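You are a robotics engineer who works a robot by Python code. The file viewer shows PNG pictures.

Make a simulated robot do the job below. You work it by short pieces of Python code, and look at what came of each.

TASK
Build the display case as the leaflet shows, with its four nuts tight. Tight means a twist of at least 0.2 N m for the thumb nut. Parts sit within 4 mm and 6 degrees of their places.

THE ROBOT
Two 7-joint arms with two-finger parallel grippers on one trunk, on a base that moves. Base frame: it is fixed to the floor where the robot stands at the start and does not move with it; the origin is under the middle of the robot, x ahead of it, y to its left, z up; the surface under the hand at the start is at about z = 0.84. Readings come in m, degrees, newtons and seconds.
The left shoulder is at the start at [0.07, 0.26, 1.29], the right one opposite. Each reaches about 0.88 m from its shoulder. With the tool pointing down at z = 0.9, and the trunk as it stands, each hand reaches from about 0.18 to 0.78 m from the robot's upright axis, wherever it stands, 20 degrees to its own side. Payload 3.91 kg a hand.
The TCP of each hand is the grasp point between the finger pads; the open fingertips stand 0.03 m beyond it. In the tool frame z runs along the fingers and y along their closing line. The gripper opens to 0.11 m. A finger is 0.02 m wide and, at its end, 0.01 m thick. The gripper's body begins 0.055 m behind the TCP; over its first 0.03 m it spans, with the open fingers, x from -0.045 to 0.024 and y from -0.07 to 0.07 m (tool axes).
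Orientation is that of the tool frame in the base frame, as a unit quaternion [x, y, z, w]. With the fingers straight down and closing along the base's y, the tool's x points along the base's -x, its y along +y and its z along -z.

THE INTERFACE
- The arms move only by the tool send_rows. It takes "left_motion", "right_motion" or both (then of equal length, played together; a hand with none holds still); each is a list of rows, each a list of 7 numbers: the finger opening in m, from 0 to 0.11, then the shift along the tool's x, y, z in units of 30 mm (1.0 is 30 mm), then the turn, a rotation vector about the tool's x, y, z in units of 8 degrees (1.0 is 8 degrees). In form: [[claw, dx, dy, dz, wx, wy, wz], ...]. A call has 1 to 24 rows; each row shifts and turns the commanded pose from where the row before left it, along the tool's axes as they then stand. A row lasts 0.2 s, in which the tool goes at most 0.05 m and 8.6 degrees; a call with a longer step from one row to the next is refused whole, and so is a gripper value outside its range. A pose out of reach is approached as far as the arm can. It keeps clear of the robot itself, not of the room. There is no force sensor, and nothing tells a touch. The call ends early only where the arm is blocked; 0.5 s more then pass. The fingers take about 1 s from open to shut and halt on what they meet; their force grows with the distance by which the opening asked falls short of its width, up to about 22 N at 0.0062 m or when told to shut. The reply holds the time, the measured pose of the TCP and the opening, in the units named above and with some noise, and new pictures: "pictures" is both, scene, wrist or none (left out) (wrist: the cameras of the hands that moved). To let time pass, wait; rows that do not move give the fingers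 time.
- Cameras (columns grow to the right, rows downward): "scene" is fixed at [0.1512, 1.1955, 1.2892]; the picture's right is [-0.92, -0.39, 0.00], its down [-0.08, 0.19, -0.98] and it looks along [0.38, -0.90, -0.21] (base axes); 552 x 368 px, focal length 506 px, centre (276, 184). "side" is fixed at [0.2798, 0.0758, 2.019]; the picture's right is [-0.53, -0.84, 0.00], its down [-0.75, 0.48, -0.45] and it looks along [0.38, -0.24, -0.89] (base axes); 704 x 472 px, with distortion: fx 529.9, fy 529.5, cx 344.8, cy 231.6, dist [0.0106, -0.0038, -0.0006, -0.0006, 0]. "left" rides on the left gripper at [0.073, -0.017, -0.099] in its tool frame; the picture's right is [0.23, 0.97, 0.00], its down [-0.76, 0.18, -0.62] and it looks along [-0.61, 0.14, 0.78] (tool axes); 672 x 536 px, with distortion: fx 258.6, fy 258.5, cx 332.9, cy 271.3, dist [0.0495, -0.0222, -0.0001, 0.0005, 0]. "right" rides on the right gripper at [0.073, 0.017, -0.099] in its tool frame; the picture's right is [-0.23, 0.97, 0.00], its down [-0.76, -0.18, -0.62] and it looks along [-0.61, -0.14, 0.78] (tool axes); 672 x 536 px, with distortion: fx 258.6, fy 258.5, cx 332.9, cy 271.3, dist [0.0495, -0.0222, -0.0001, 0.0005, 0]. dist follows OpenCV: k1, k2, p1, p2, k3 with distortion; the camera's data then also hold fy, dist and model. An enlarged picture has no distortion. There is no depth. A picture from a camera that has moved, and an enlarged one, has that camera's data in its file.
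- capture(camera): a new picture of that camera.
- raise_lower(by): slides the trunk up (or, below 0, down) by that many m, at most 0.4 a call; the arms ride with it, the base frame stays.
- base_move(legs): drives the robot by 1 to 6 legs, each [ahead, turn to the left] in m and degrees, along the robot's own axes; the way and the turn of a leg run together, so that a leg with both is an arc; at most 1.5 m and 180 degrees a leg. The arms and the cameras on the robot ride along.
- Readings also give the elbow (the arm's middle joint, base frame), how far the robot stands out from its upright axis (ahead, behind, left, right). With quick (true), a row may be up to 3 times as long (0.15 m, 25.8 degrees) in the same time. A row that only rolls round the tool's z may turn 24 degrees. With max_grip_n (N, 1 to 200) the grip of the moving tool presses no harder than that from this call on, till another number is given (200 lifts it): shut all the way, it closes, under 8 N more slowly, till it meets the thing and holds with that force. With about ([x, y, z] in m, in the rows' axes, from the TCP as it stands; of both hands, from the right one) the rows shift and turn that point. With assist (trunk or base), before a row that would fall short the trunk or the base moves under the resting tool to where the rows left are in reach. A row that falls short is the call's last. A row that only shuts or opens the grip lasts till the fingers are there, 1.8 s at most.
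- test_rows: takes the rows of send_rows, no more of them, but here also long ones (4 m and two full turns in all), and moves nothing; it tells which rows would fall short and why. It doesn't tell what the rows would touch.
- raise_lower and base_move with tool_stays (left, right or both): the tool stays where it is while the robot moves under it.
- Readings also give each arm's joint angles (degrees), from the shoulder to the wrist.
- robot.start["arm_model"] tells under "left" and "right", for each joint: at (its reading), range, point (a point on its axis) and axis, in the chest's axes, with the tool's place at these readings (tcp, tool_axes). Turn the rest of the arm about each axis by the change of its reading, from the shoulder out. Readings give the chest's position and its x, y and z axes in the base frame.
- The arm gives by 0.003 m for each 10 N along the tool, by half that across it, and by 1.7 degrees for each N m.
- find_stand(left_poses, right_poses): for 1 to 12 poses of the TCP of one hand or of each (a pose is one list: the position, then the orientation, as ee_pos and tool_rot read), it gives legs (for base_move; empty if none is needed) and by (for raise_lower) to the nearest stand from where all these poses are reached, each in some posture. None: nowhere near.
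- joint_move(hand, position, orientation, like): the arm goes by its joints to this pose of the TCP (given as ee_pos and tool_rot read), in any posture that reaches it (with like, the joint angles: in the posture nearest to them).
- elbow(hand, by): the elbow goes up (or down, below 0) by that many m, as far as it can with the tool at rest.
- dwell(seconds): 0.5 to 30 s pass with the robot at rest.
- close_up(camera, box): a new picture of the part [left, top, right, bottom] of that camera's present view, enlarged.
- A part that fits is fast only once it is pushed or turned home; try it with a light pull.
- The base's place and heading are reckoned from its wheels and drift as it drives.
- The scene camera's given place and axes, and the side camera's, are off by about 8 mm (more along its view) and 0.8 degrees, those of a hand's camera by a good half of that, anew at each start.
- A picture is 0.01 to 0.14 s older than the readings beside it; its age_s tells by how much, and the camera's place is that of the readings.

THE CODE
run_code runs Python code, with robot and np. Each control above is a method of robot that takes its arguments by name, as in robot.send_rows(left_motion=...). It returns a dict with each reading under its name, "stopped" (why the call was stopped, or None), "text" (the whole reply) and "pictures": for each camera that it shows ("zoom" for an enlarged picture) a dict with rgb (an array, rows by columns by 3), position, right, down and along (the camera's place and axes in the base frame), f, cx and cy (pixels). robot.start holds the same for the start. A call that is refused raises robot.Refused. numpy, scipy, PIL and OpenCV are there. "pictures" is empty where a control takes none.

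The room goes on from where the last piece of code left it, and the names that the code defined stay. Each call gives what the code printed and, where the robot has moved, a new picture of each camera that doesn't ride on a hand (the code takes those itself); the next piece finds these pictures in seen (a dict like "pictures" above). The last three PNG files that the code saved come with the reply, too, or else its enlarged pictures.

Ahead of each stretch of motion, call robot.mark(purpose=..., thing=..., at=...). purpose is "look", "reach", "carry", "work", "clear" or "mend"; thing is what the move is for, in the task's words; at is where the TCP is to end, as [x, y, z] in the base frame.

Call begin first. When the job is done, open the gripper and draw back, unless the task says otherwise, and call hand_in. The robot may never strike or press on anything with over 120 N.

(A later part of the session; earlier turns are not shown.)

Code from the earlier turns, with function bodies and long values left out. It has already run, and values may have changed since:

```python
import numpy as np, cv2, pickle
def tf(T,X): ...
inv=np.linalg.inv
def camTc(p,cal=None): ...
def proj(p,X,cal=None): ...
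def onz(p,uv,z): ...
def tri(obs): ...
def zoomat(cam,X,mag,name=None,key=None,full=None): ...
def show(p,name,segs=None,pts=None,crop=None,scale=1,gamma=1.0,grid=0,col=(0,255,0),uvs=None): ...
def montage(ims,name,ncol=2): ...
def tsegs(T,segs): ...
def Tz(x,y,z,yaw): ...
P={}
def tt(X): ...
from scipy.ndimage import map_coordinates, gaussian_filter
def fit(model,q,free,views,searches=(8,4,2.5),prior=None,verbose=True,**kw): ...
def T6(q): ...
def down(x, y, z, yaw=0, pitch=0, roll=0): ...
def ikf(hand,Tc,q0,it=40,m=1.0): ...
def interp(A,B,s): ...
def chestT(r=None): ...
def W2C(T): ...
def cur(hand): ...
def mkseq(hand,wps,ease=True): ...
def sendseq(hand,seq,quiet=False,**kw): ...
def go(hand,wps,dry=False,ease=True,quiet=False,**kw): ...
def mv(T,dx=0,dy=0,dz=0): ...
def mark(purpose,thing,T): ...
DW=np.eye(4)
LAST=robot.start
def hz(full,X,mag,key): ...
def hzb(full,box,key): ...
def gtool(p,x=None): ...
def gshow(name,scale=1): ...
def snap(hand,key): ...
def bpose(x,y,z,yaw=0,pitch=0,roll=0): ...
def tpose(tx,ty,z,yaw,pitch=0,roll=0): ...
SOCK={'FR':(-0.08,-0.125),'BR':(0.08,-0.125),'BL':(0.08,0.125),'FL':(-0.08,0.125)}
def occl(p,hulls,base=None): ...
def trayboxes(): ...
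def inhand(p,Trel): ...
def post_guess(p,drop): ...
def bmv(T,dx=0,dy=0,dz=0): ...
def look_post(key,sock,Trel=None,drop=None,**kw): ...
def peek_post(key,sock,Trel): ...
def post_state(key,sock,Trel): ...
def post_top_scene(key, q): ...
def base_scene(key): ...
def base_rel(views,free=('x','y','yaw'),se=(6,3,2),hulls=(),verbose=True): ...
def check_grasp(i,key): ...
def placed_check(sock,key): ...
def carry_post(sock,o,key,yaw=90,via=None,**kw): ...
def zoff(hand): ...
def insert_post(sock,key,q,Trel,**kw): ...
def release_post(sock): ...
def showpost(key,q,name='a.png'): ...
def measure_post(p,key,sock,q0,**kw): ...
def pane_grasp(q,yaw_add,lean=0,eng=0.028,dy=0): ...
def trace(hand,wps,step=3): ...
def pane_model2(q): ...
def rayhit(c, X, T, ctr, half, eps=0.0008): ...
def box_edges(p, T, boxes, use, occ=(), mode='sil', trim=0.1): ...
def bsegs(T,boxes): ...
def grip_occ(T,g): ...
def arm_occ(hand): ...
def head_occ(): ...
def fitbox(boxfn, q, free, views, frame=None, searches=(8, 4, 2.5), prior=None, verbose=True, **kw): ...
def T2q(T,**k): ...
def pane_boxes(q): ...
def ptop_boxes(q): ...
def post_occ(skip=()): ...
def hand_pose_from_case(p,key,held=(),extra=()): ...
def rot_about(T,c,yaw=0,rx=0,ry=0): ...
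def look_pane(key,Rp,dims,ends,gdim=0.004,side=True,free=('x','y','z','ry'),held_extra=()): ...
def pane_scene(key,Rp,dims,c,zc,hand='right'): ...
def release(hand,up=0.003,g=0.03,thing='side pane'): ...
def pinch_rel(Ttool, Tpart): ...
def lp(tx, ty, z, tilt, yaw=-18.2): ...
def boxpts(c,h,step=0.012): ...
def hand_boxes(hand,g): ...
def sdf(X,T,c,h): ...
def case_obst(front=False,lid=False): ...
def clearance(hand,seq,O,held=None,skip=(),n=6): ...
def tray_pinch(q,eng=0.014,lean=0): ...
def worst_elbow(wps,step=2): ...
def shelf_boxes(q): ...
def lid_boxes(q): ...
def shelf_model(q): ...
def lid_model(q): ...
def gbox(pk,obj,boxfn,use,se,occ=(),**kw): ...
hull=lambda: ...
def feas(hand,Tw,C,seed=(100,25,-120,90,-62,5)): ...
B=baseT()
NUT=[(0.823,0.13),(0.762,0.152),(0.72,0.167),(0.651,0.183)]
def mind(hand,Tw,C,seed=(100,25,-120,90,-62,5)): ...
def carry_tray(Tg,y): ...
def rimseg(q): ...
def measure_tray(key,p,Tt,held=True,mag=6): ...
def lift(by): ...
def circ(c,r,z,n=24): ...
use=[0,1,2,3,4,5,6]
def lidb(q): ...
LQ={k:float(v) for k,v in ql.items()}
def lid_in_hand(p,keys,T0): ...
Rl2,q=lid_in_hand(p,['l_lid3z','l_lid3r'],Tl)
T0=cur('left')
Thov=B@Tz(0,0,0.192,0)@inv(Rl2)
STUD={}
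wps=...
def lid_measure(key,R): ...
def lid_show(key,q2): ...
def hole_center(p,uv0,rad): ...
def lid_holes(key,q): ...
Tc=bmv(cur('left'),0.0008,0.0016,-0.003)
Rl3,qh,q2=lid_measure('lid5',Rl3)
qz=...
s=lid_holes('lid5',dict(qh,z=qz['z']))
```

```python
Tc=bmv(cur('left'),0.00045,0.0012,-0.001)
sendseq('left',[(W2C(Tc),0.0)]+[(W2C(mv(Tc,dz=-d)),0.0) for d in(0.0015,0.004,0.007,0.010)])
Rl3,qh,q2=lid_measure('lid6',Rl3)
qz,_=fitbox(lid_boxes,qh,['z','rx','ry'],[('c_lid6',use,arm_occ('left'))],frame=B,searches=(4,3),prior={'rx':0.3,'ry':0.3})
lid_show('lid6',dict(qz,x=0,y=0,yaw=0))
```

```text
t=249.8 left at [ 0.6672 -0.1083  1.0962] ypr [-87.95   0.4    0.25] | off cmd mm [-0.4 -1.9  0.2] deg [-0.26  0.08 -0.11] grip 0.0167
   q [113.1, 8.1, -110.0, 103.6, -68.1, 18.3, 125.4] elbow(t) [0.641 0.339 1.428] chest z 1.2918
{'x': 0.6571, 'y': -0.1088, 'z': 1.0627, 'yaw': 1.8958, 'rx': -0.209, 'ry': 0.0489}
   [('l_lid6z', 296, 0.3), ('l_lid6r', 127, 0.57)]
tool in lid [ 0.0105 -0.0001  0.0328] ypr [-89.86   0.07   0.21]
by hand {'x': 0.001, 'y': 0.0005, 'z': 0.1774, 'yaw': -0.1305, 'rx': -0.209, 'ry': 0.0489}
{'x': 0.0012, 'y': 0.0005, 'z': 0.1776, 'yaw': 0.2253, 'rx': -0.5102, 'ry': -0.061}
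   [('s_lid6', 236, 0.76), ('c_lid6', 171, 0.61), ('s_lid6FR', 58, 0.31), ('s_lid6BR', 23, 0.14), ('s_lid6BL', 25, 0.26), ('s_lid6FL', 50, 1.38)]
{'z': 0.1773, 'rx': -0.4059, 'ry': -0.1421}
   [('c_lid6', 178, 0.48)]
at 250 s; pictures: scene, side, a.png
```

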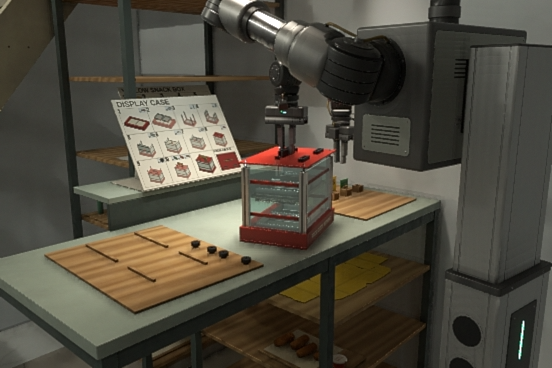

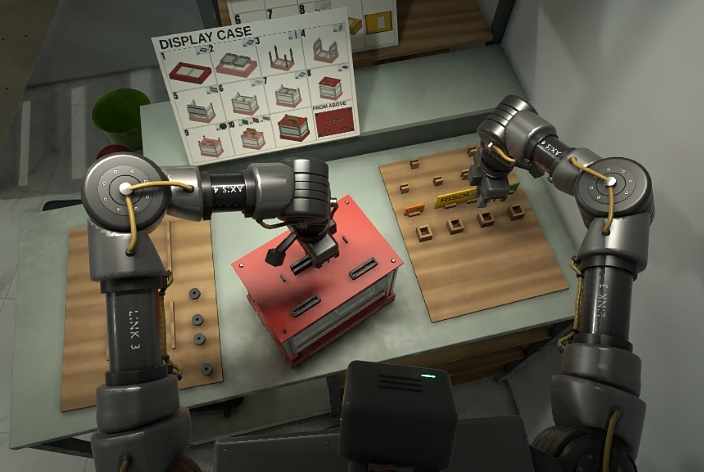

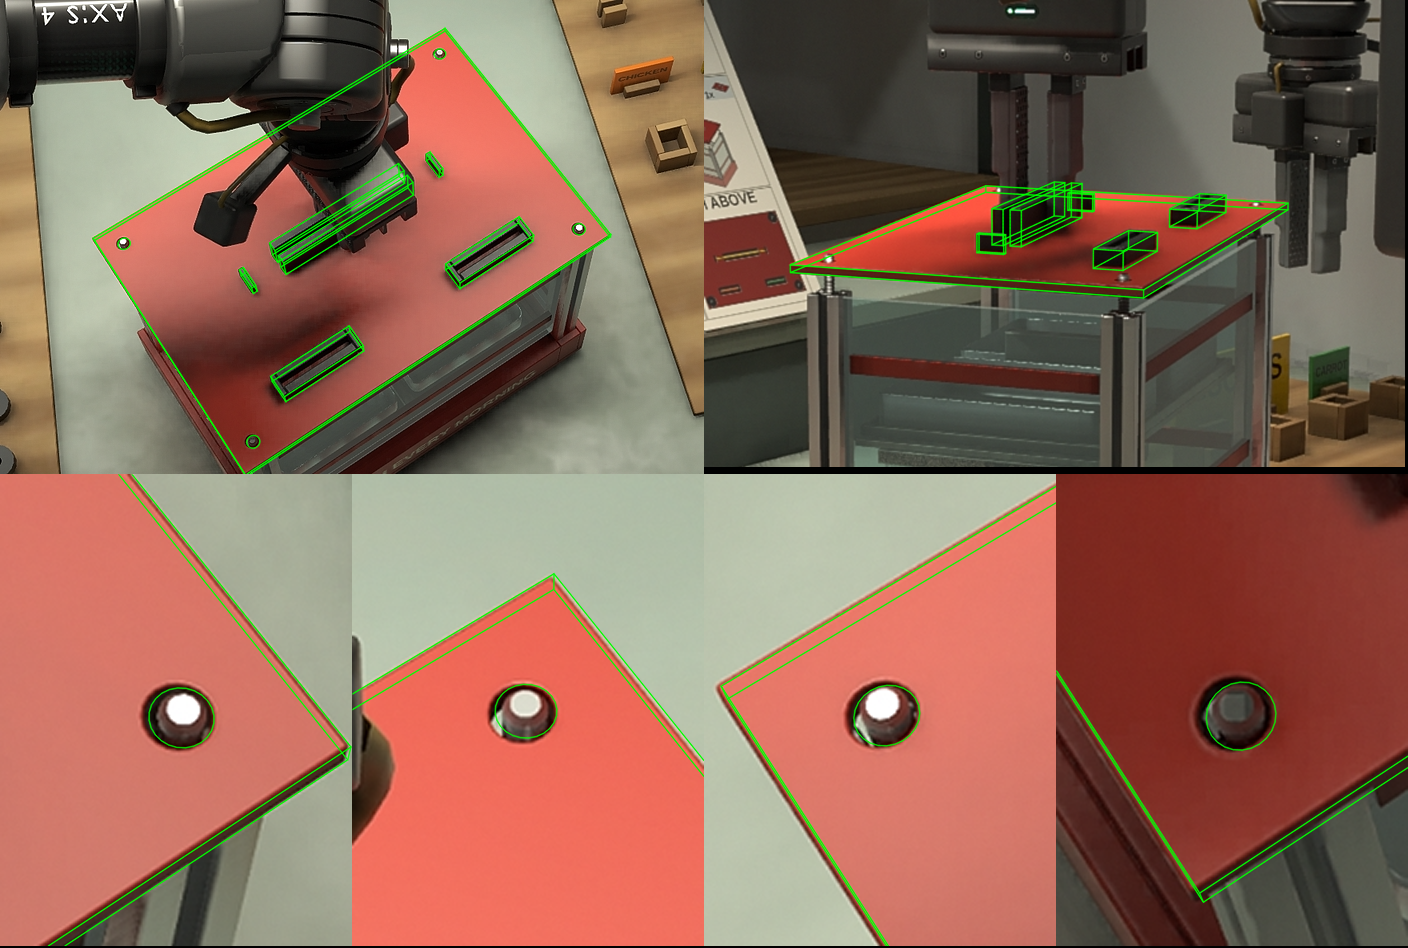

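```python
Tc=bmv(cur('left'),0,-0.0003,0)
sendseq('left',[(W2C(mv(Tc,dz=-d)),0.0) for d in(0.003,0.008,0.012,0.0145)])
Rl3,qh,q2=lid_measure('lid7',Rl3)
qz,_=fitbox(lid_boxes,qh,['z','rx','ry'],[('c_lid7',use,arm_occ('left'))],frame=B,searches=(4,3),prior={'rx':0.3,'ry':0.3})
ims=[]
for i,n in enumerate(NUT):
    a=zoomat('side',[n[0],n[1],0.858],12,key='s_n%d'%i); b=zoomat('scene',[n[0],n[1],0.856],12,key='c_n%d'%i)
    ims+=[show(a,None,gamma=0.6,crop=(176,60,528,412)),show(b,None,gamma=0.6,crop=(100,8,452,360))]
ims=ims[0::2]+ims[1::2]
ims+=[show(P['c_lid7'],None,crop=(20,100,372,368)),show(P['s_lid7BL'],None,crop=(176,60,528,412)),show(P['s_lid7FR'],None,crop=(176,60,528,412))]
montage(ims,'a.png',ncol=4)
```

```text
t=251.0 left at [ 0.6646 -0.1087  1.0833] ypr [-87.95   0.24   0.09] | off cmd mm [-3.  -2.   1.8] deg [-0.1  -0.08 -0.11] grip 0.0167
   q [111.7, 7.8, -110.5, 103.7, -67.8, 16.8, 125.7] elbow(t) [0.647 0.34  1.419] chest z 1.2924
{'x': 0.6546, 'y': -0.1087, 'z': 1.0496, 'yaw': 1.9825, 'rx': -0.0245, 'ry': -0.141}
   [('l_lid7z', 300, 0.3), ('l_lid7r', 128, 0.54)]
tool in lid [ 0.0105 -0.0001  0.0328] ypr [-89.89   0.14   0.26]
by hand {'x': -0.0015, 'y': 0.0007, 'z': 0.1643, 'yaw': -0.0439, 'rx': -0.0245, 'ry': -0.141}
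{'x': -0.0003, 'y': 0.0007, 'z': 0.1654, 'yaw': 0.2156, 'rx': -0.2305, 'ry': 0.0163}
   [('s_lid7', 234, 0.83), ('c_lid7', 171, 0.49), ('s_lid7FR', 58, 0.28), ('s_lid7BR', 22, 0.15), ('s_lid7BL', 26, 0.31), ('s_lid7FL', 50, 0.79)]
{'z': 0.1653, 'rx': -0.1777, 'ry': -0.1805}
   [('c_lid7', 177, 0.29)]
at 251 s; pictures: scene, side, a.png
```

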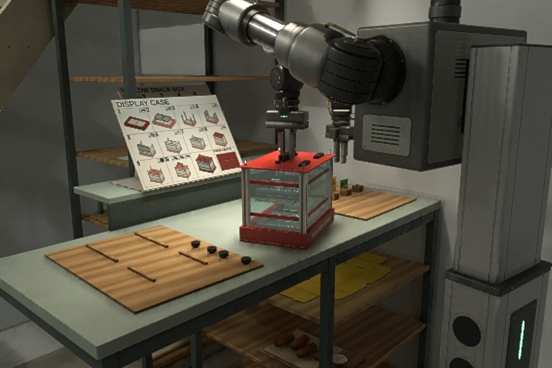

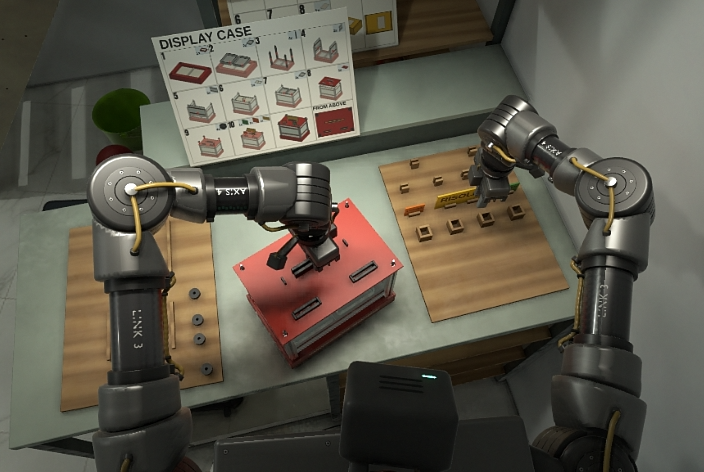

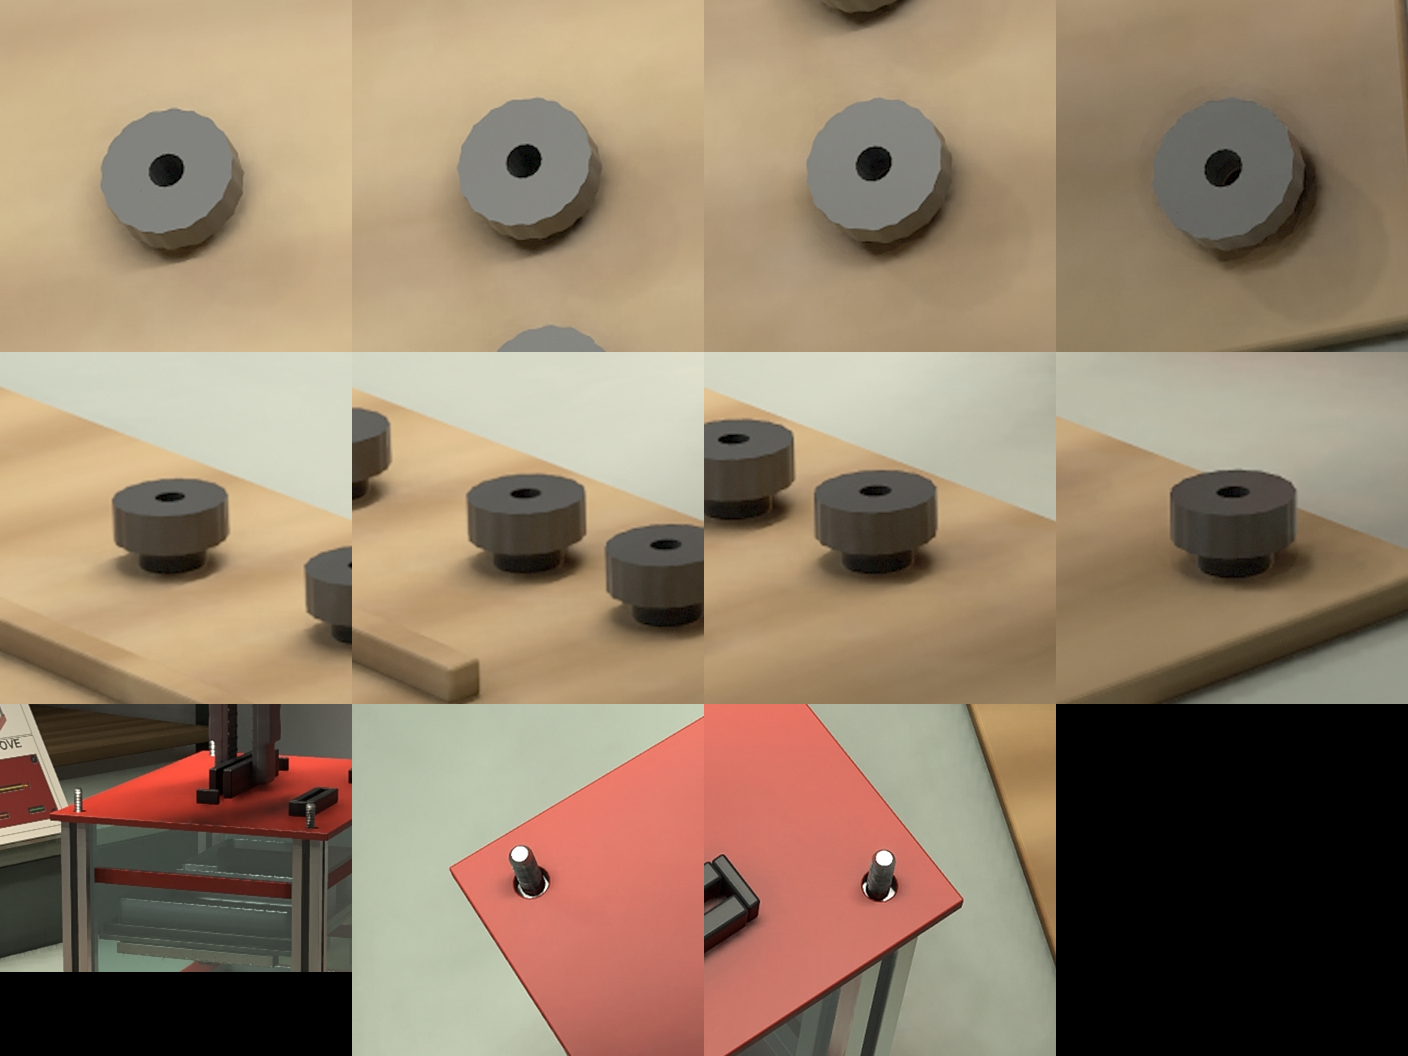

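```python
NS=24
def ringsegs(r,z): return [(np.array([r*np.cos(a),r*np.sin(a),z])/np.cos(np.pi/NS)**0.5*np.array([1,1,np.cos(np.pi/NS)**0.5]),np.array([r*np.cos(b),r*np.sin(b),z])/np.cos(np.pi/NS)**0.5*np.array([1,1,np.cos(np.pi/NS)**0.5])) for a,b in zip(np.arange(NS)*2*np.pi/NS,(np.arange(NS)+1)*2*np.pi/NS)]
def nut_local(q):
    # origin: centre of the top face
    return ringsegs(q['R'],0)+ringsegs(q['R'],-q['hk'])+ringsegs(q['rh'],0)+ringsegs(q['rb'],-q['H'])
def nut_vis(p,T,q,occ=(),rings=(0,1,2,3)):
    c=camTc(p)[:3,3]; cl=tf(inv(T),c); S=nut_local(q); out=[]
    for j,(a,b) in enumerate(S):
        ring=j//NS; m=(a+b)/2; n=np.array([m[0],m[1],0]); facing=(cl-m)@n/np.linalg.norm(n)/np.linalg.norm((cl-m)[:2])
        if ring not in rings: continue
        if ring in(1,3) and facing<0.25: continue
        if ring==3:
            s=(-q['hk']-m[2])/(cl[2]-m[2]); x=m+(cl-m)*s
            if np.hypot(x[0],x[1])<q['R']+0.001: continue
        X=tf(T,np.array([a,m,b])); ok=True
        for T2,c2,h2 in occ: ok&=not rayhit(c,X,T2,np.array(c2),h2).any()
        if ok: out.append((j,0.1,0.9))
    return out
def nutfit(q,free,views,frame=np.eye(4),searches=(10,6,3),**kw):
    model=lambda qq: tsegs(frame@T6(qq),nut_local(qq))
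    V=[(v[0],nut_vis(P[v[0]],frame@T6(q),q,*v[1:])) for v in views]
    return fit(model,q,free,V,searches=searches,**kw)[0]
NQ=dict(R=0.0125,hk=0.009,rh=0.003,rb=0.007,H=0.015)
NUTS=[]; ims=[]
for i,n in enumerate(NUT):
    a=P['s_n%d'%i]; b=P['c_n%d'%i]
    uva=[(166,171),(172,161),(170,163),(166,167)][i]; uvb=[(170,145),(173,141),(171,139),(177,140)][i]
    X,e=tri([(a,np.array(uva)+[176,60]),(b,np.array(uvb)+[100,8])])
    q=dict(NQ,x=X[0],y=X[1],z=X[2],yaw=0,rx=0,ry=0)
    q=nutfit(q,['x','y','z','R','hk','rh','rb','H'],[('s_n%d'%i,),('c_n%d'%i,)],searches=(8,5,3))
    NUTS.append(q); sg=tsegs(T6(q),nut_local(q))
    ims+=[show(a,None,gamma=0.6,crop=(176,60,528,412),segs=sg),show(b,None,gamma=0.6,crop=(100,8,452,360),segs=sg)]
montage(ims[0::2]+ims[1::2],'a.png',ncol=4)
```

```text
{'x': 0.823, 'y': 0.1304, 'z': 0.8637, 'R': 0.0123, 'hk': 0.009, 'rh': 0.0033, 'rb': 0.0068, 'H': 0.0152}
   [('s_n0', 172, 0.27), ('c_n0', 201, 0.29)]
{'x': 0.7625, 'y': 0.1515, 'z': 0.8637, 'R': 0.0123, 'hk': 0.009, 'rh': 0.0032, 'rb': 0.0069, 'H': 0.0152}
   [('s_n1', 170, 0.42), ('c_n1', 201, 0.31)]
{'x': 0.7204, 'y': 0.1671, 'z': 0.8637, 'R': 0.0123, 'hk': 0.009, 'rh': 0.0033, 'rb': 0.007, 'H': 0.0152}
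   [('s_n2', 172, 0.39), ('c_n2', 203, 0.37)]
{'x': 0.6516, 'y': 0.1827, 'z': 0.8637, 'R': 0.0123, 'hk': 0.009, 'rh': 0.0033, 'rb': 0.007, 'H': 0.0152}
   [('s_n3', 174, 0.29), ('c_n3', 198, 0.26)]
at 251 s; pictures: a.png
```

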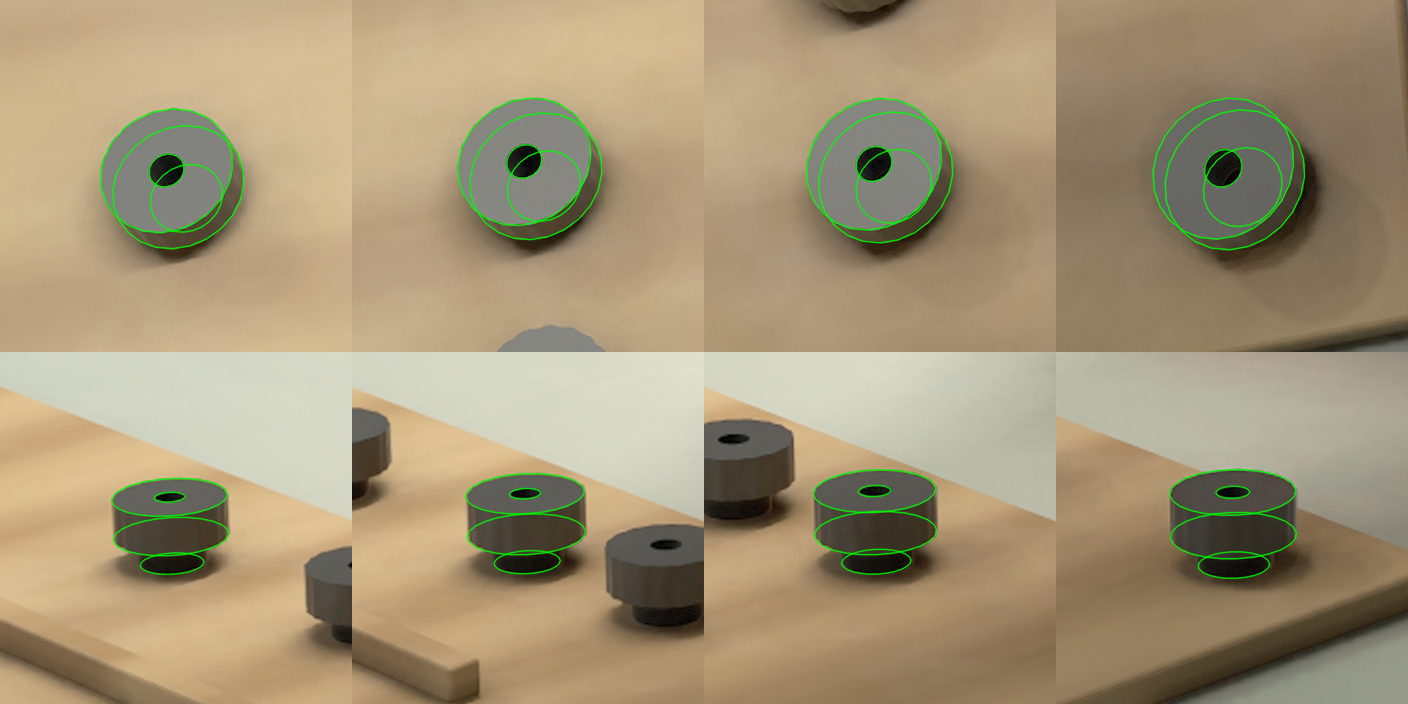

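```python
NQ=dict(R=0.0123,hk=0.009,rh=0.0033,rb=0.007,H=0.0152)
print(LAST["left joints allow a turn about the tool's z of"],LAST['left_joint angles'])
Ci=inv(DW@chestT()); q0=np.array(LAST['left_joint angles'])
def track(q,A,Bp,n=12):
    for s in np.linspace(0,1,n+1)[1:]: q,e=ikf('left',Ci@interp(A,Bp,s),q,m=-60)
    return q
def track6(q,A,Bp,n=12):
    # q7 free of its limit
    for s in np.linspace(0,1,n+1)[1:]:
        q,e=ikf('left',Ci@interp(A,Bp,s),q,m=2)
    return q,e
A=cur('left'); A2=rot_about(A,A[:3,3],yaw=-90); q1,_=track6(q0,A,A2)
for i,n in enumerate(NUTS):
    T=down(n['x'],n['y'],0.883,182); q,e=track6(q1,A2,T); print('nut',i,tt(T[:3,3]).round(3),q.round(0),'yaw for q7=160: %.0f'%(182+160-q[6]),round(e,4))
for k,(x,y) in SOCK.items():
    T=bpose(x,y,0.215,180); q,e=track6(q1,A2,T); print(k,tt(T[:3,3]).round(3),q.round(0),'yaw for q7=160: %.0f'%(182+160-q[6]),round(e,4))
```

```text
[310.0, -50.0] [111.7, 7.8, -110.5, 103.7, -67.8, 16.8, 125.7]
nut 0 [0.739 0.385 0.883] [  99.   35. -142.   97.  -43.    2.   -0.] yaw for q7=160: 342 0.0
nut 1 [0.675 0.386 0.883] [  99.   39. -142.  111.  -44.   -7.    5.] yaw for q7=160: 337 0.0
nut 2 [0.63  0.387 0.883] [  99.   41. -142.  119.  -45.  -14.    9.] yaw for q7=160: 333 0.0
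nut 3 [0.56  0.38  0.883] [  95.   41. -141.  131.  -48.  -26.   18.] yaw for q7=160: 324 0.0
FR [ 0.626 -0.041  1.1  ] [ 117.  -16. -115.   85.  -60.   29.   43.] yaw for q7=160: 299 0.0
BR [0.776 0.016 1.1  ] [ 113.  -14. -131.   60.  -58.   42.   18.] yaw for q7=160: 324 0.0
BL [0.688 0.25  1.1  ] [ 123.   25. -126.  116.  -59.   18.   27.] yaw for q7=160: 315 0.0
FL [0.538 0.194 1.1  ] [ 123.   14. -113.  140.  -56.   10.   63.] yaw for q7=160: 279 0.0
at 251 s; pictures: none, as the robot has not moved
```

```python
print(hand_boxes('left',0.036))
O=case_obst(front=True,lid=True)
for s in(1,-1): O['hold%d'%s]=(B,(-0.062,s*0.066,0.169),(0.008,0.029,0.005))
ZN=0.019   # nut top in the tool frame
def nut_pose(i,yaw): n=NUTS[i]; return down(n['x'],n['y'],n['z']+ZN,yaw)
T0=cur('left'); Tg=nut_pose(0,313)
def to_nut(T0,Tg,up=0.04,g=0.042):
    Tv=mv(Tg,dz=0); Tv[2,3]=T0[2,3]+up
    return [dict(T=mv(T0,dz=up),v=0.025,b=0.02),dict(T=Tv,v=0.04,b=0.07,g=g),dict(T=mv(Tg,dz=0.06),v=0.04,b=0.015),dict(T=mv(Tg,dz=0.025),v=0.016)]
wps=to_nut(T0,Tg); seq=go('left',wps,dry=True); clearance('left',mkseq('left',wps+[dict(T=Tg)]),O,n=10); trace('left',wps)
```

```text
{'tip1': ((0, 0.0235, 0.017), (0.01, 0.0055, 0.013)), 'tip-1': ((0, -0.0235, 0.017), (0.01, 0.0055, 0.013)), 'fin1': ((0, 0.027499999999999997, -0.019), (0.011, 0.0095, 0.023)), 'fin-1': ((0, -0.027499999999999997, -0.019), (0.011, 0.0095, 0.023)), 'mnt1': ((0, 0.027999999999999997, -0.049), (0.013, 0.011, 0.007)), 'mnt-1': ((0, -0.027999999999999997, -0.049), (0.013, 0.011, 0.007)), 'body': ((-0.0105, 0, -0.07), (0.0345, 0.07, 0.015)), 'up': ((-0.012, 0, -0.11), (0.04, 0.066, 0.025)), 'wrist': ((0, 0, -0.19), (0.055, 0.055, 0.06)), 'cam': ((0.08, -0.019, -0.108), (0.026, 0.023, 0.026))}
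sim: rows 19 worst 0.0 end q [  94.   41. -125.   98.  -58.   -1.  126.] min elbow ty 0.341
closest: [('tip1', 'rail', -6, 0), ('tip-1', 'rail', -6, 0), ('tip1', 'lid', 8, 0), ('tip-1', 'lid', 8, 0), ('tip1', 'table', 12, 19), ('tip-1', 'table', 12, 19), ('fin1', 'rail', 14, 0), ('fin-1', 'rail', 14, 0), ('tip-1', 'studBL', 26, 6), ('tip1', 'studBL', 28, 6)]
0 [0.667 0.111 1.093] [-88.   0.   0.] [ 113.    8. -110.  104.  -68.   18.  126.] [0.647 0.341 1.429] 0.0
3 [0.674 0.139 1.121] [-83.   0.   0.] [ 116.   13. -109.  106.  -70.   20.  128.] [0.641 0.371 1.447] 0.0
6 [0.702 0.242 1.121] [-68.   0.   0.] [ 117.   27. -113.  111.  -72.   19.  132.] [0.631 0.466 1.441] 0.0
9 [0.729 0.347 1.117] [-52.   0.   0.] [ 119.   40. -117.  109.  -75.   18.  131.] [0.604 0.546 1.427] 0.0
12 [0.739 0.385 1.053] [-47.   0.   0.] [ 112.   44. -121.  106.  -71.   11.  131.] [0.606 0.569 1.387] 0.0
15 [0.739 0.385 0.949] [-47.  -0.  -0.] [ 100.   43. -124.  101.  -62.    2.  128.] [0.624 0.558 1.325] 0.0
18 [0.739 0.385 0.908] [-47.  -0.  -0.] [  94.   41. -125.   98.  -58.   -1.  126.] [0.63  0.551 1.298] 0.0
at 251 s; pictures: none, as the robot has not moved
```

```python
mark('clear','lid',mv(T0,dz=0.04))
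T0=bmv(cur('left'),-0.0005,0,0.0008)
sendseq('left',[(W2C(T0),0.0),(W2C(T0),0.034)],quiet=True)
mark('reach','thumb nut',Tg)
go('left',to_nut(T0,Tg))
def nut_in_view(key,Tn,mag=5,free=('x','y','z'),searches=(14,8,4,3),rings=(0,1,2)):
    p=snap('left',key); z=hz(p,Tn[:3,3],mag,key+'z'); occ=grip_occ(gtool(p),p['grip'])
    q=nutfit(T2q(Tn,**NQ),list(free),[(key+'z',occ,rings)],searches=searches,prior={'z':0.001} if 'z' in free else None)
    X=tf(inv(gtool(p)),T6(q)[:3,3]); print('nut top in tool mm',(X*1e3).round(2)); return p,z,q,X
n=NUTS[0]; p,z,q,X=nut_in_view('l_n0a',Tz(n['x'],n['y'],n['z'],0),free=('x','y'))
Lq=T2q(np.eye(4),**{k:v for k,v in LQ.items() if k not in('x','y','z','yaw')}); Lq['z']=0.1645
zc=zoomat('scene',tf(B,[0,0,0.15]),4,key='c_lid8')
ks=[]
for k,(x,y) in SOCK.items(): zoomat('side',tf(B,[x,y,0.17]),12,key='s_lid8'+k)
montage([show(z,None,segs=tsegs(T6(q),nut_local(q)),gamma=0.7),show(zc,None,scale=1.27),np.hstack([show(P['s_lid8'+k],None,crop=(180,60,524,412)) for k in('BL','BR')]),np.hstack([show(P['s_lid8'+k],None,crop=(180,60,524,412)) for k in('FL','FR')])],'a.png')
```

```text
t=256.1 left at [0.8201 0.1264 0.9075] ypr [-46.63   0.11  -0.05] | off cmd mm [-2.8 -3.9 -0.2] deg [-0.05 -0.11  0.37] grip 0.0416
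   q [94.3, 40.8, -124.3, 98.0, -58.5, -1.0, 127.6] elbow(t) [0.634 0.549 1.294] chest z 1.2926
{'x': 0.8239, 'y': 0.13}
   [('l_n0az', 172, 0.3)]
nut top in tool mm [-0.1   4.7  43.67]
at 256 s; pictures: scene, side, a.png
```

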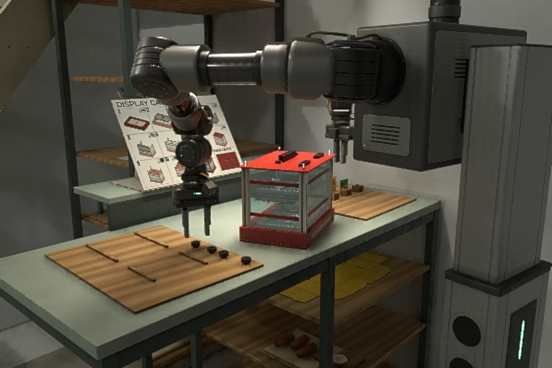

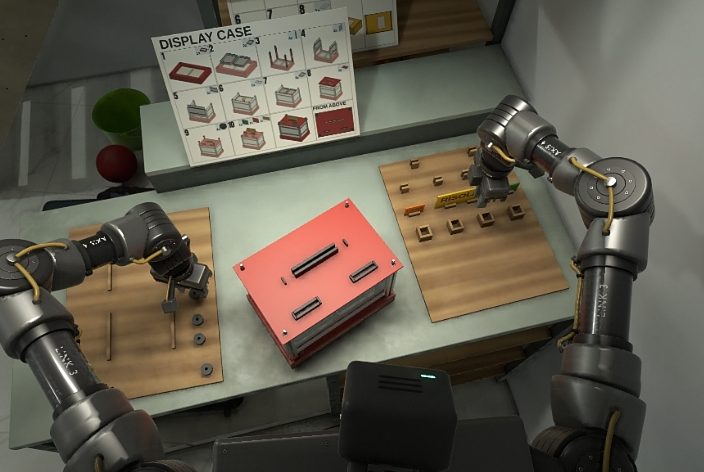

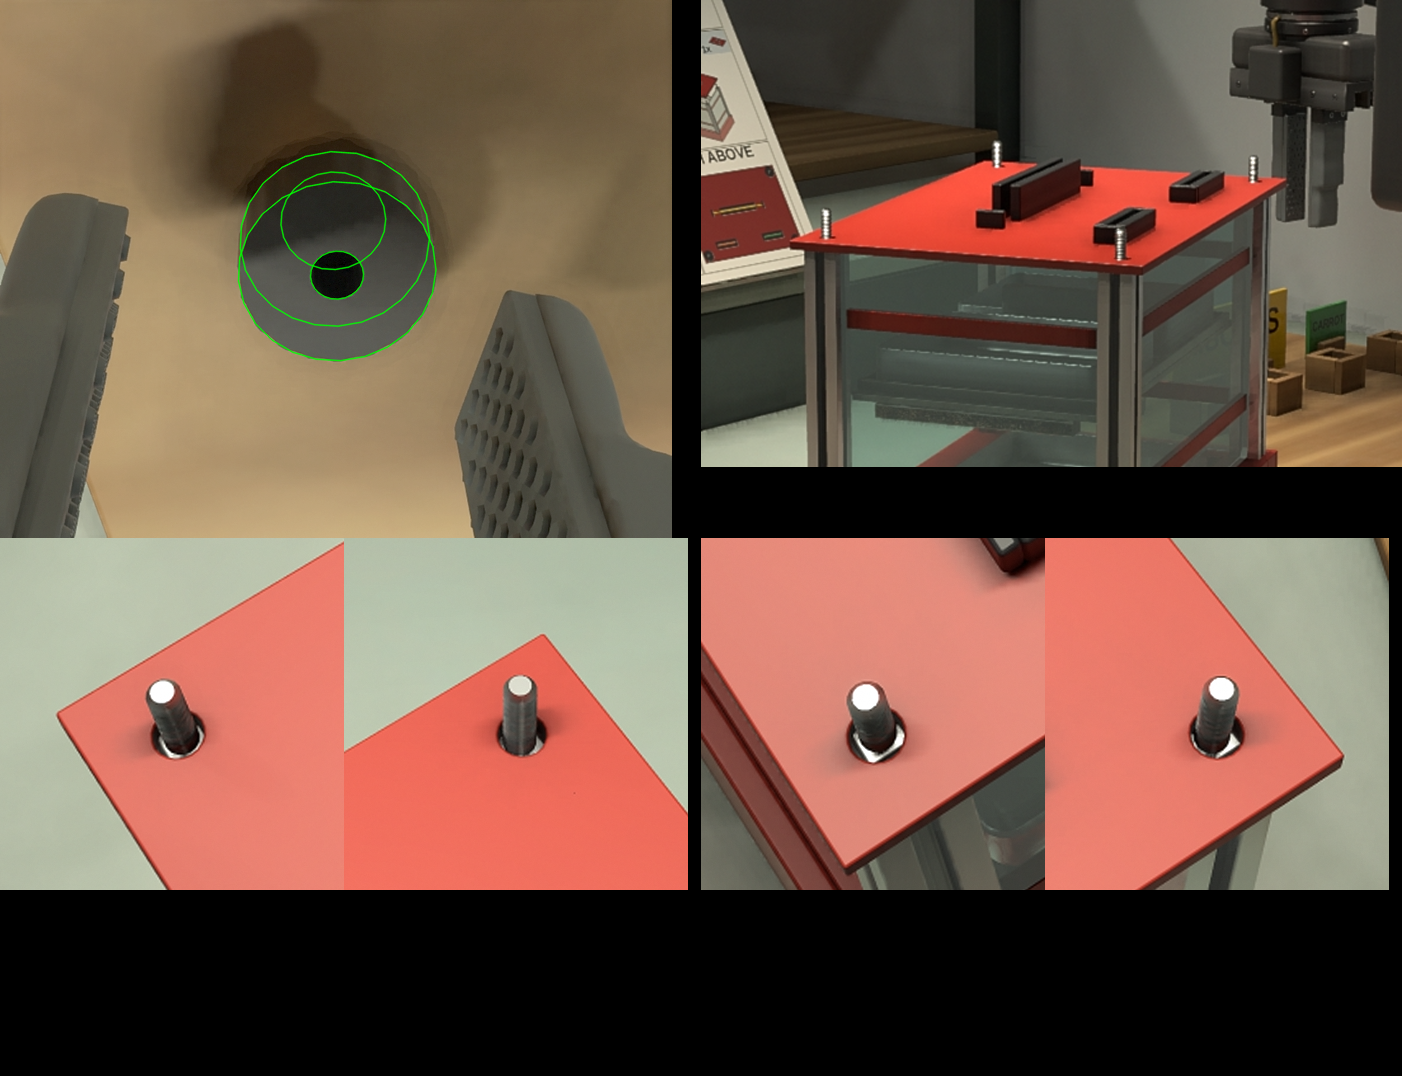

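```python
Tg=cur('left')@Tz(0,0.0035,0.0437-ZN,0)
go('left',[dict(T=Tg@Tz(0,0,-0.014,0),v=0.009,b=0.005),dict(T=Tg,v=0.008)])
p,z,q,X=nut_in_view('l_n0b',T6(q),free=('x','y'))
q3=nutfit(q,['x','y','z'],[('l_n0bz',grip_occ(gtool(p),p['grip']),(0,1,2))],searches=(3,))
show(z,'a.png',segs=tsegs(T6(q),nut_local(q)),gamma=0.7)
```

```text
t=257.3 left at [0.8235 0.1289 0.883 ] ypr [-46.63   0.11  -0.05] | off cmd mm [-2.  -3.8 -0. ] deg [-0.05 -0.11  0.37] grip 0.0416
   q [91.1, 40.3, -124.5, 95.1, -56.4, -2.1, 125.6] elbow(t) [0.634 0.547 1.279] chest z 1.2919
{'x': 0.8243, 'y': 0.13}
   [('l_n0bz', 194, 0.44)]
nut top in tool mm [-0.59  0.89 19.27]
{'x': 0.8242, 'y': 0.13, 'z': 0.8639}
   [('l_n0bz', 194, 0.47)]
at 257 s; pictures: scene, side, a.png
```

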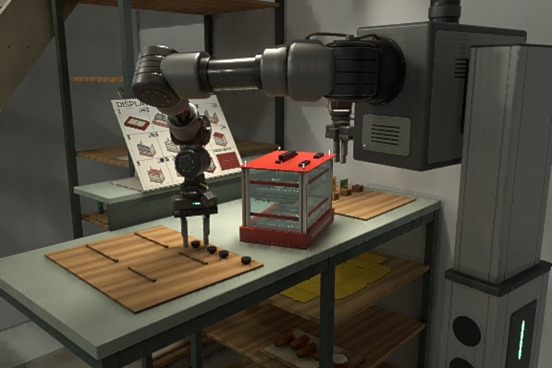

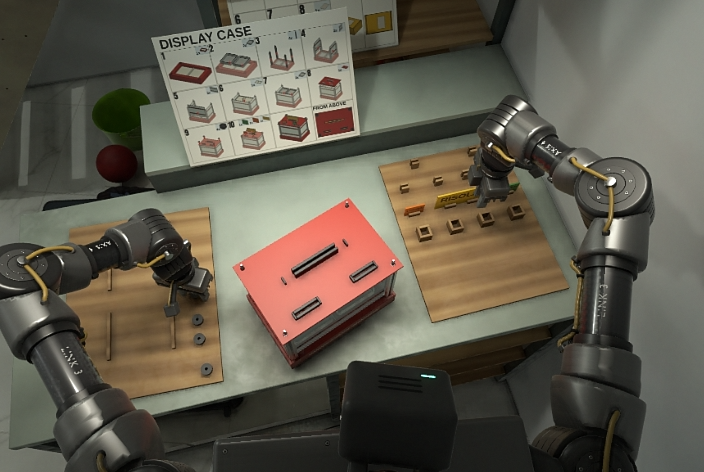

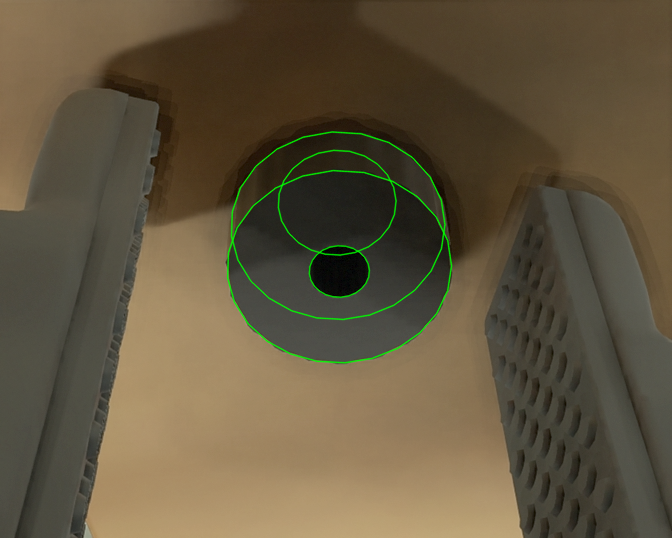

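```python
gshow('cal_left',1e3)
Tc=cur('left')@Tz(-0.0005,0.0007,0,0)
sendseq('left',[(W2C(Tc),0.038),(W2C(Tc),0.0)],max_grip_n=12)
p,z,q,X=nut_in_view('l_n0c',T6(q),free=('x','y'),searches=(8,4,3))
show(z,'a.png',segs=tsegs(T6(q),nut_local(q)),gamma=0.7)
```

```text
cal_left 
t=258.7 left at [0.8241 0.1305 0.8825] ypr [-46.63   0.11  -0.05] | off cmd mm [-2.2 -2.3 -0.5] deg [-0.05 -0.11  0.37] grip 0.0239
   q [91.0, 40.4, -124.4, 94.8, -56.3, -2.0, 125.3] elbow(t) [0.634 0.547 1.279] chest z 1.2919
{'x': 0.8243, 'y': 0.1296}
   [('l_n0cz', 140, 0.46)]
nut top in tool mm [-1.   -0.03 19.18]
at 259 s; pictures: scene, side, a.png
```

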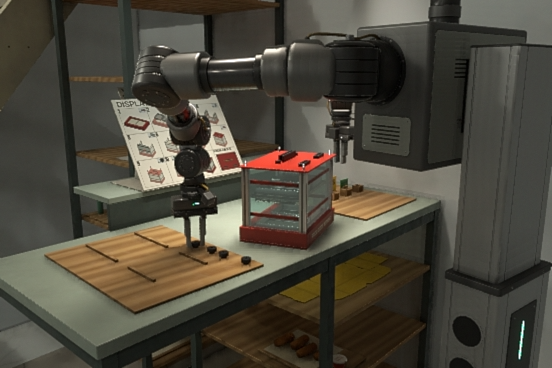

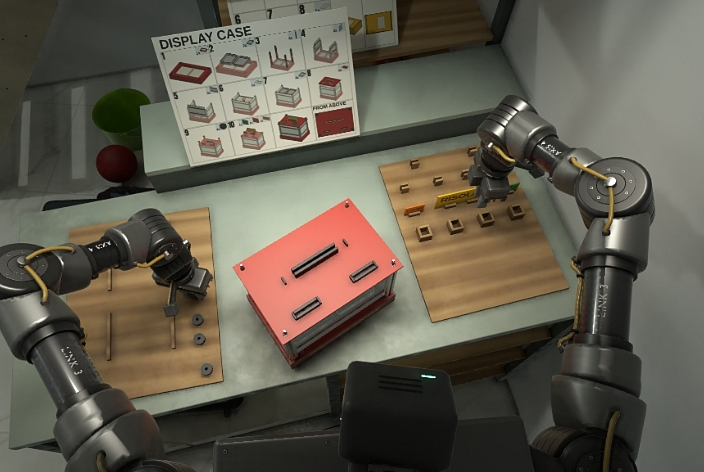

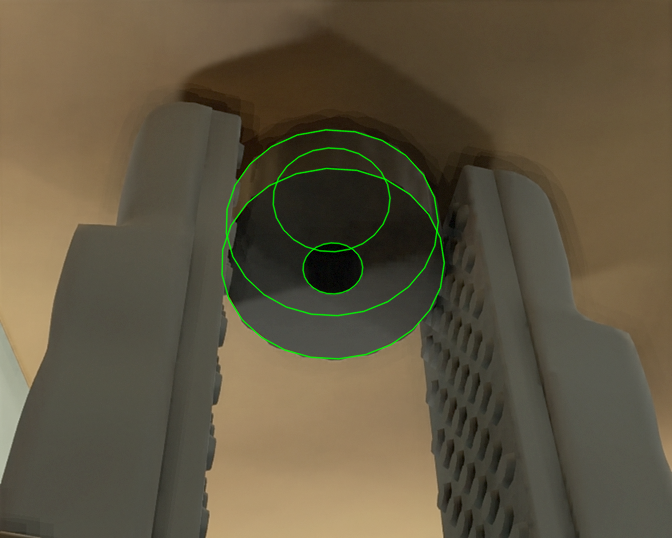

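```python
XN=X.copy()
def over_stud(k,yaw,gap,XN,off=(0,0)):
    c=tf(B,[STUD[k][0]+off[0],STUD[k][1]+off[1],0.18+gap+NQ['H']]); T=down(0,0,0,yaw); T[:3,3]=c-T[:3,:3]@XN; return T
def to_stud(T0,Th):
    Tv=T0.copy(); Tv[2,3]=Th[2,3]+0.022
    return [dict(T=mv(T0,dz=0.02),v=0.014),dict(T=Tv,v=0.04,b=0.05),dict(T=mv(Th,dz=0.022),v=0.03,b=0.01),dict(T=Th,v=0.007)]
Th=over_stud('BL',318,0.004,XN); wps=to_stud(cur('left'),Th)
NB=[((0,0,-0.0076),(0.0123,0.0123,0.0076),True)]; Rn=np.eye(4); Rn[:3,:3]=np.diag([1,-1,-1]); Rn[:3,3]=XN
go('left',wps,dry=True); clearance('left',mkseq('left',wps),O,held=(Rn,NB,0.024))
mark('carry','thumb nut',over_stud('BL',318,-0.002,XN)); go('left',wps)
print(LAST["left joints allow a turn about the tool's z of"])
def studsegs(k,xy=None):
    xy=STUD[k] if xy is None else xy
    return tsegs(B,circ(xy,0.002,0.18)+circ(xy,0.003,0.179)+circ(xy,0.003,0.1645))
def look_nut(key,k,XN):
    p=snap('left','l_'+key); Xw=tf(gtool(p),XN); mid=mv(Tz(*Xw,0),dz=-0.014)[:3,3]
    z=hz(p,mid,4,'l_'+key+'z'); a=zoomat('side',mid,12,key='s_'+key); b=zoomat('scene',mid,12,key='c_'+key)
    return p,z,a,b,Xw
p,z,a,b,Xw=look_nut('n0d','BL',XN); print('nut top by hand, case frame',tf(inv(B),Xw))
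sg=tsegs(Tz(*Xw,0),nut_local(NQ))+studsegs('BL')
montage([show(z,None,gamma=0.7,segs=sg),show(a,None,gamma=0.7,segs=sg),show(b,None,gamma=0.7,scale=1.27),show(b,None,gamma=0.7,segs=sg,scale=1.27)],'a.png')
```

```text
sim: rows 17 worst 0.0 end q [ 114.   29. -111.  115.  -74.   16.  161.] min elbow ty 0.477
closest: [('held0', 'studBL', 4, 16), ('tip1', 'studBL', 12, 16), ('tip-1', 'studBL', 12, 16), ('held0', 'table', 14, 0), ('tip1', 'table', 18, 0), ('tip-1', 'table', 18, 0)]
t=262.4 left at [0.7277 0.016  1.1031] ypr [-41.7    0.3    0.13] | off cmd mm [-2.7 -3.2 -0.6] deg [-0.3  -0.13  0.3 ] grip 0.0239
   q [118.0, 27.4, -116.3, 115.7, -67.9, 16.6, 162.3] elbow(t) [0.629 0.469 1.443] chest z 1.2903
[340.0, -10.0]
nut top by hand, case frame [0.0768 0.1228 0.198 ]
at 262 s; pictures: scene, side, a.png
```

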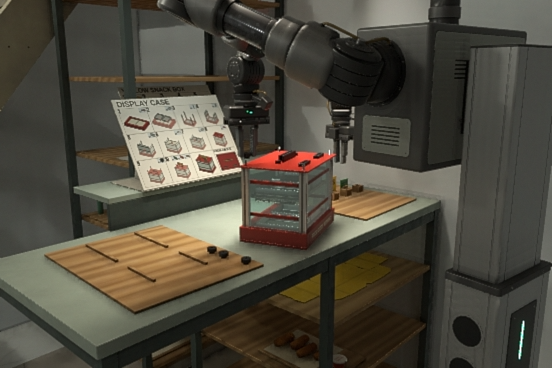

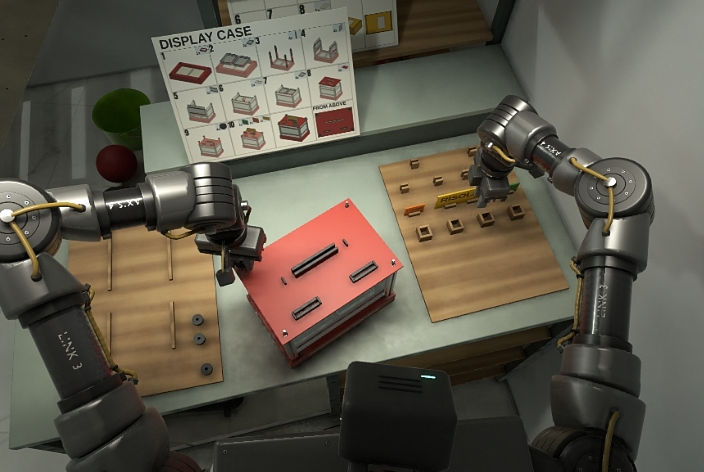

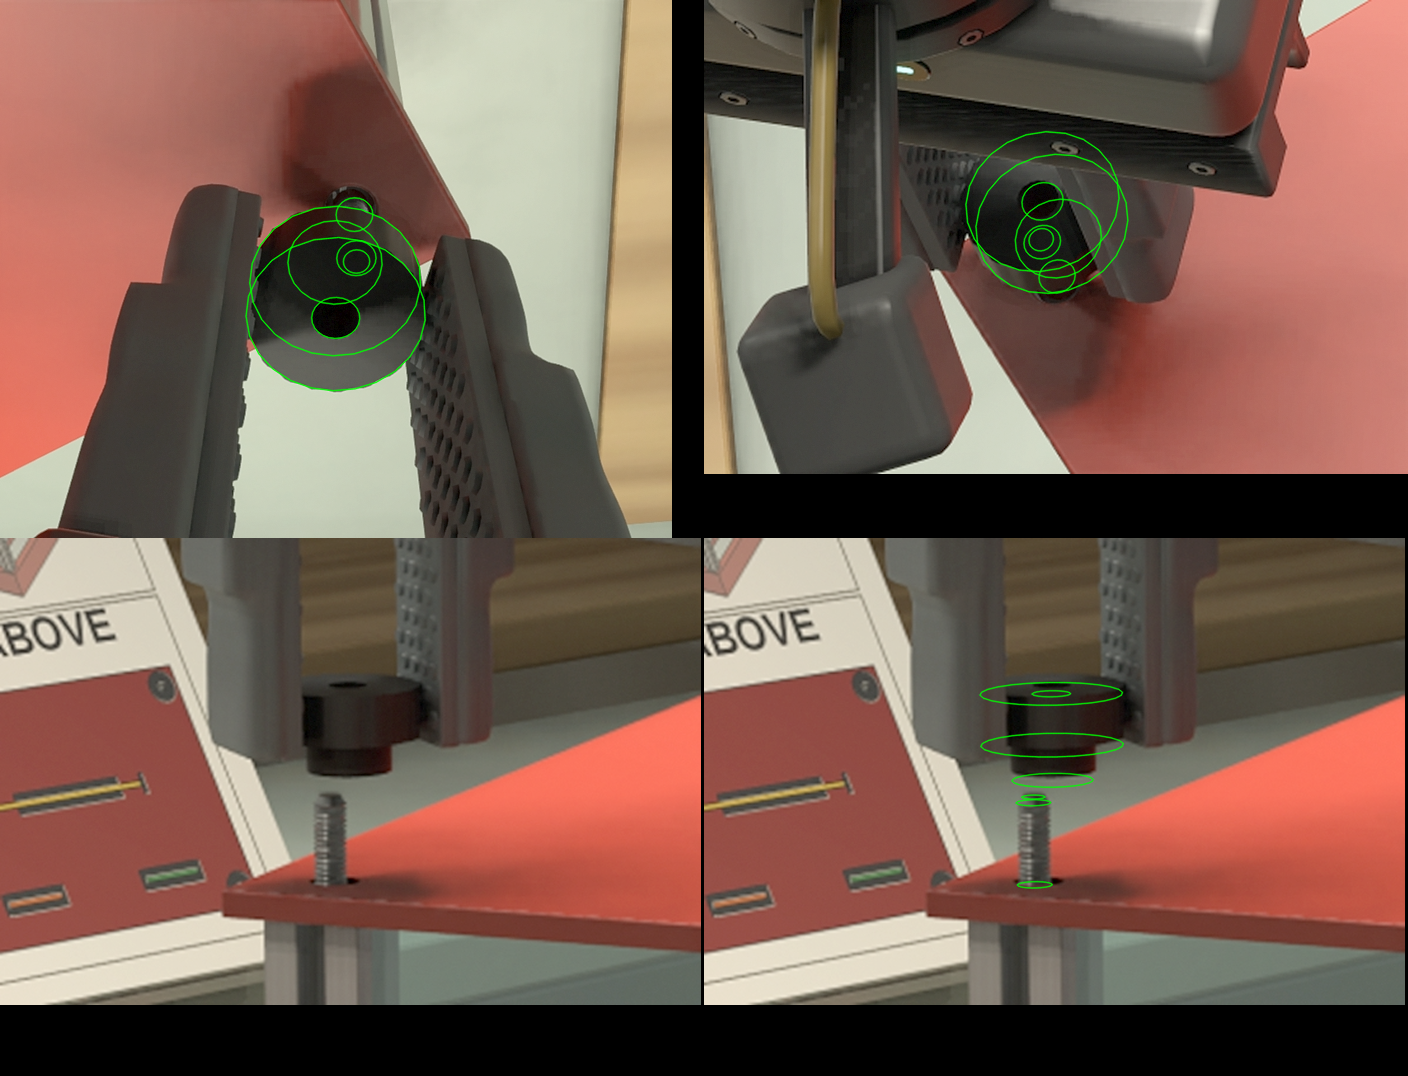

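```python
def bright_disc(p,uv,r=22):
    im=np.asarray(p['rgb']).astype(float).min(2); u,v=int(uv[0]),int(uv[1]); sub=im[v-r:v+r,u-r:u+r]
    m=(sub>0.8*sub.max()).astype(np.uint8); n,l,st,c=cv2.connectedComponentsWithStats(m); j=1+np.argmax(st[1:,4]); return c[j]+[u-r,v-r]
ZS=0.1804; ZL=0.1645
TIP={}
for k,(x,y) in SOCK.items():
    pz=P['s_lid8'+k]; uv=proj(pz,tf(B,[x,y,ZS]))[0]; c=bright_disc(pz,uv); TIP[k]=tf(inv(B),onz(pz,c,B[2,3]+ZS)[0])[:2]; print(k,TIP[k],STUD[k])
Lq=dict(Lq,x=-0.0005,y=0.0005,z=ZL,yaw=0,rx=0,ry=0,L=0.28,W=0.19)
Lq,_=fitbox(lid_boxes,Lq,['x','y','yaw','z','L','W'],[('s_lid8'+k,[0],()) for k in SOCK]+[('c_lid8',[0,1,2,3,4],())],frame=B,searches=(10,6,3))
ims=[show(P['s_lid8'+k],None,crop=(180,60,524,412),segs=bsegs(B@T6(Lq),lid_boxes(Lq)[:1])+studsegs(k,TIP[k])+tsegs(B@T6(Lq),circ(SOCK[k],0.0045,0))) for k in SOCK]
montage(ims,'a.png',ncol=4)
```

```text
FR [-0.08  -0.125] [-0.08  -0.125]
BR [ 0.0798 -0.1248] [ 0.0798 -0.1249]
BL [0.0797 0.125 ] [0.0795 0.125 ]
FL [-0.0799  0.1249] [-0.0802  0.125 ]
{'x': -0.002, 'y': 0.001, 'yaw': 0.0014, 'z': 0.1689, 'L': 0.2783, 'W': 0.1876}
   [('s_lid8FR', 27, 0.18), ('s_lid8BR', 37, 0.26), ('s_lid8BL', 24, 0.54), ('s_lid8FL', 33, 0.13), ('c_lid8', 134, 0.25)]
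at 262 s; pictures: a.png
```

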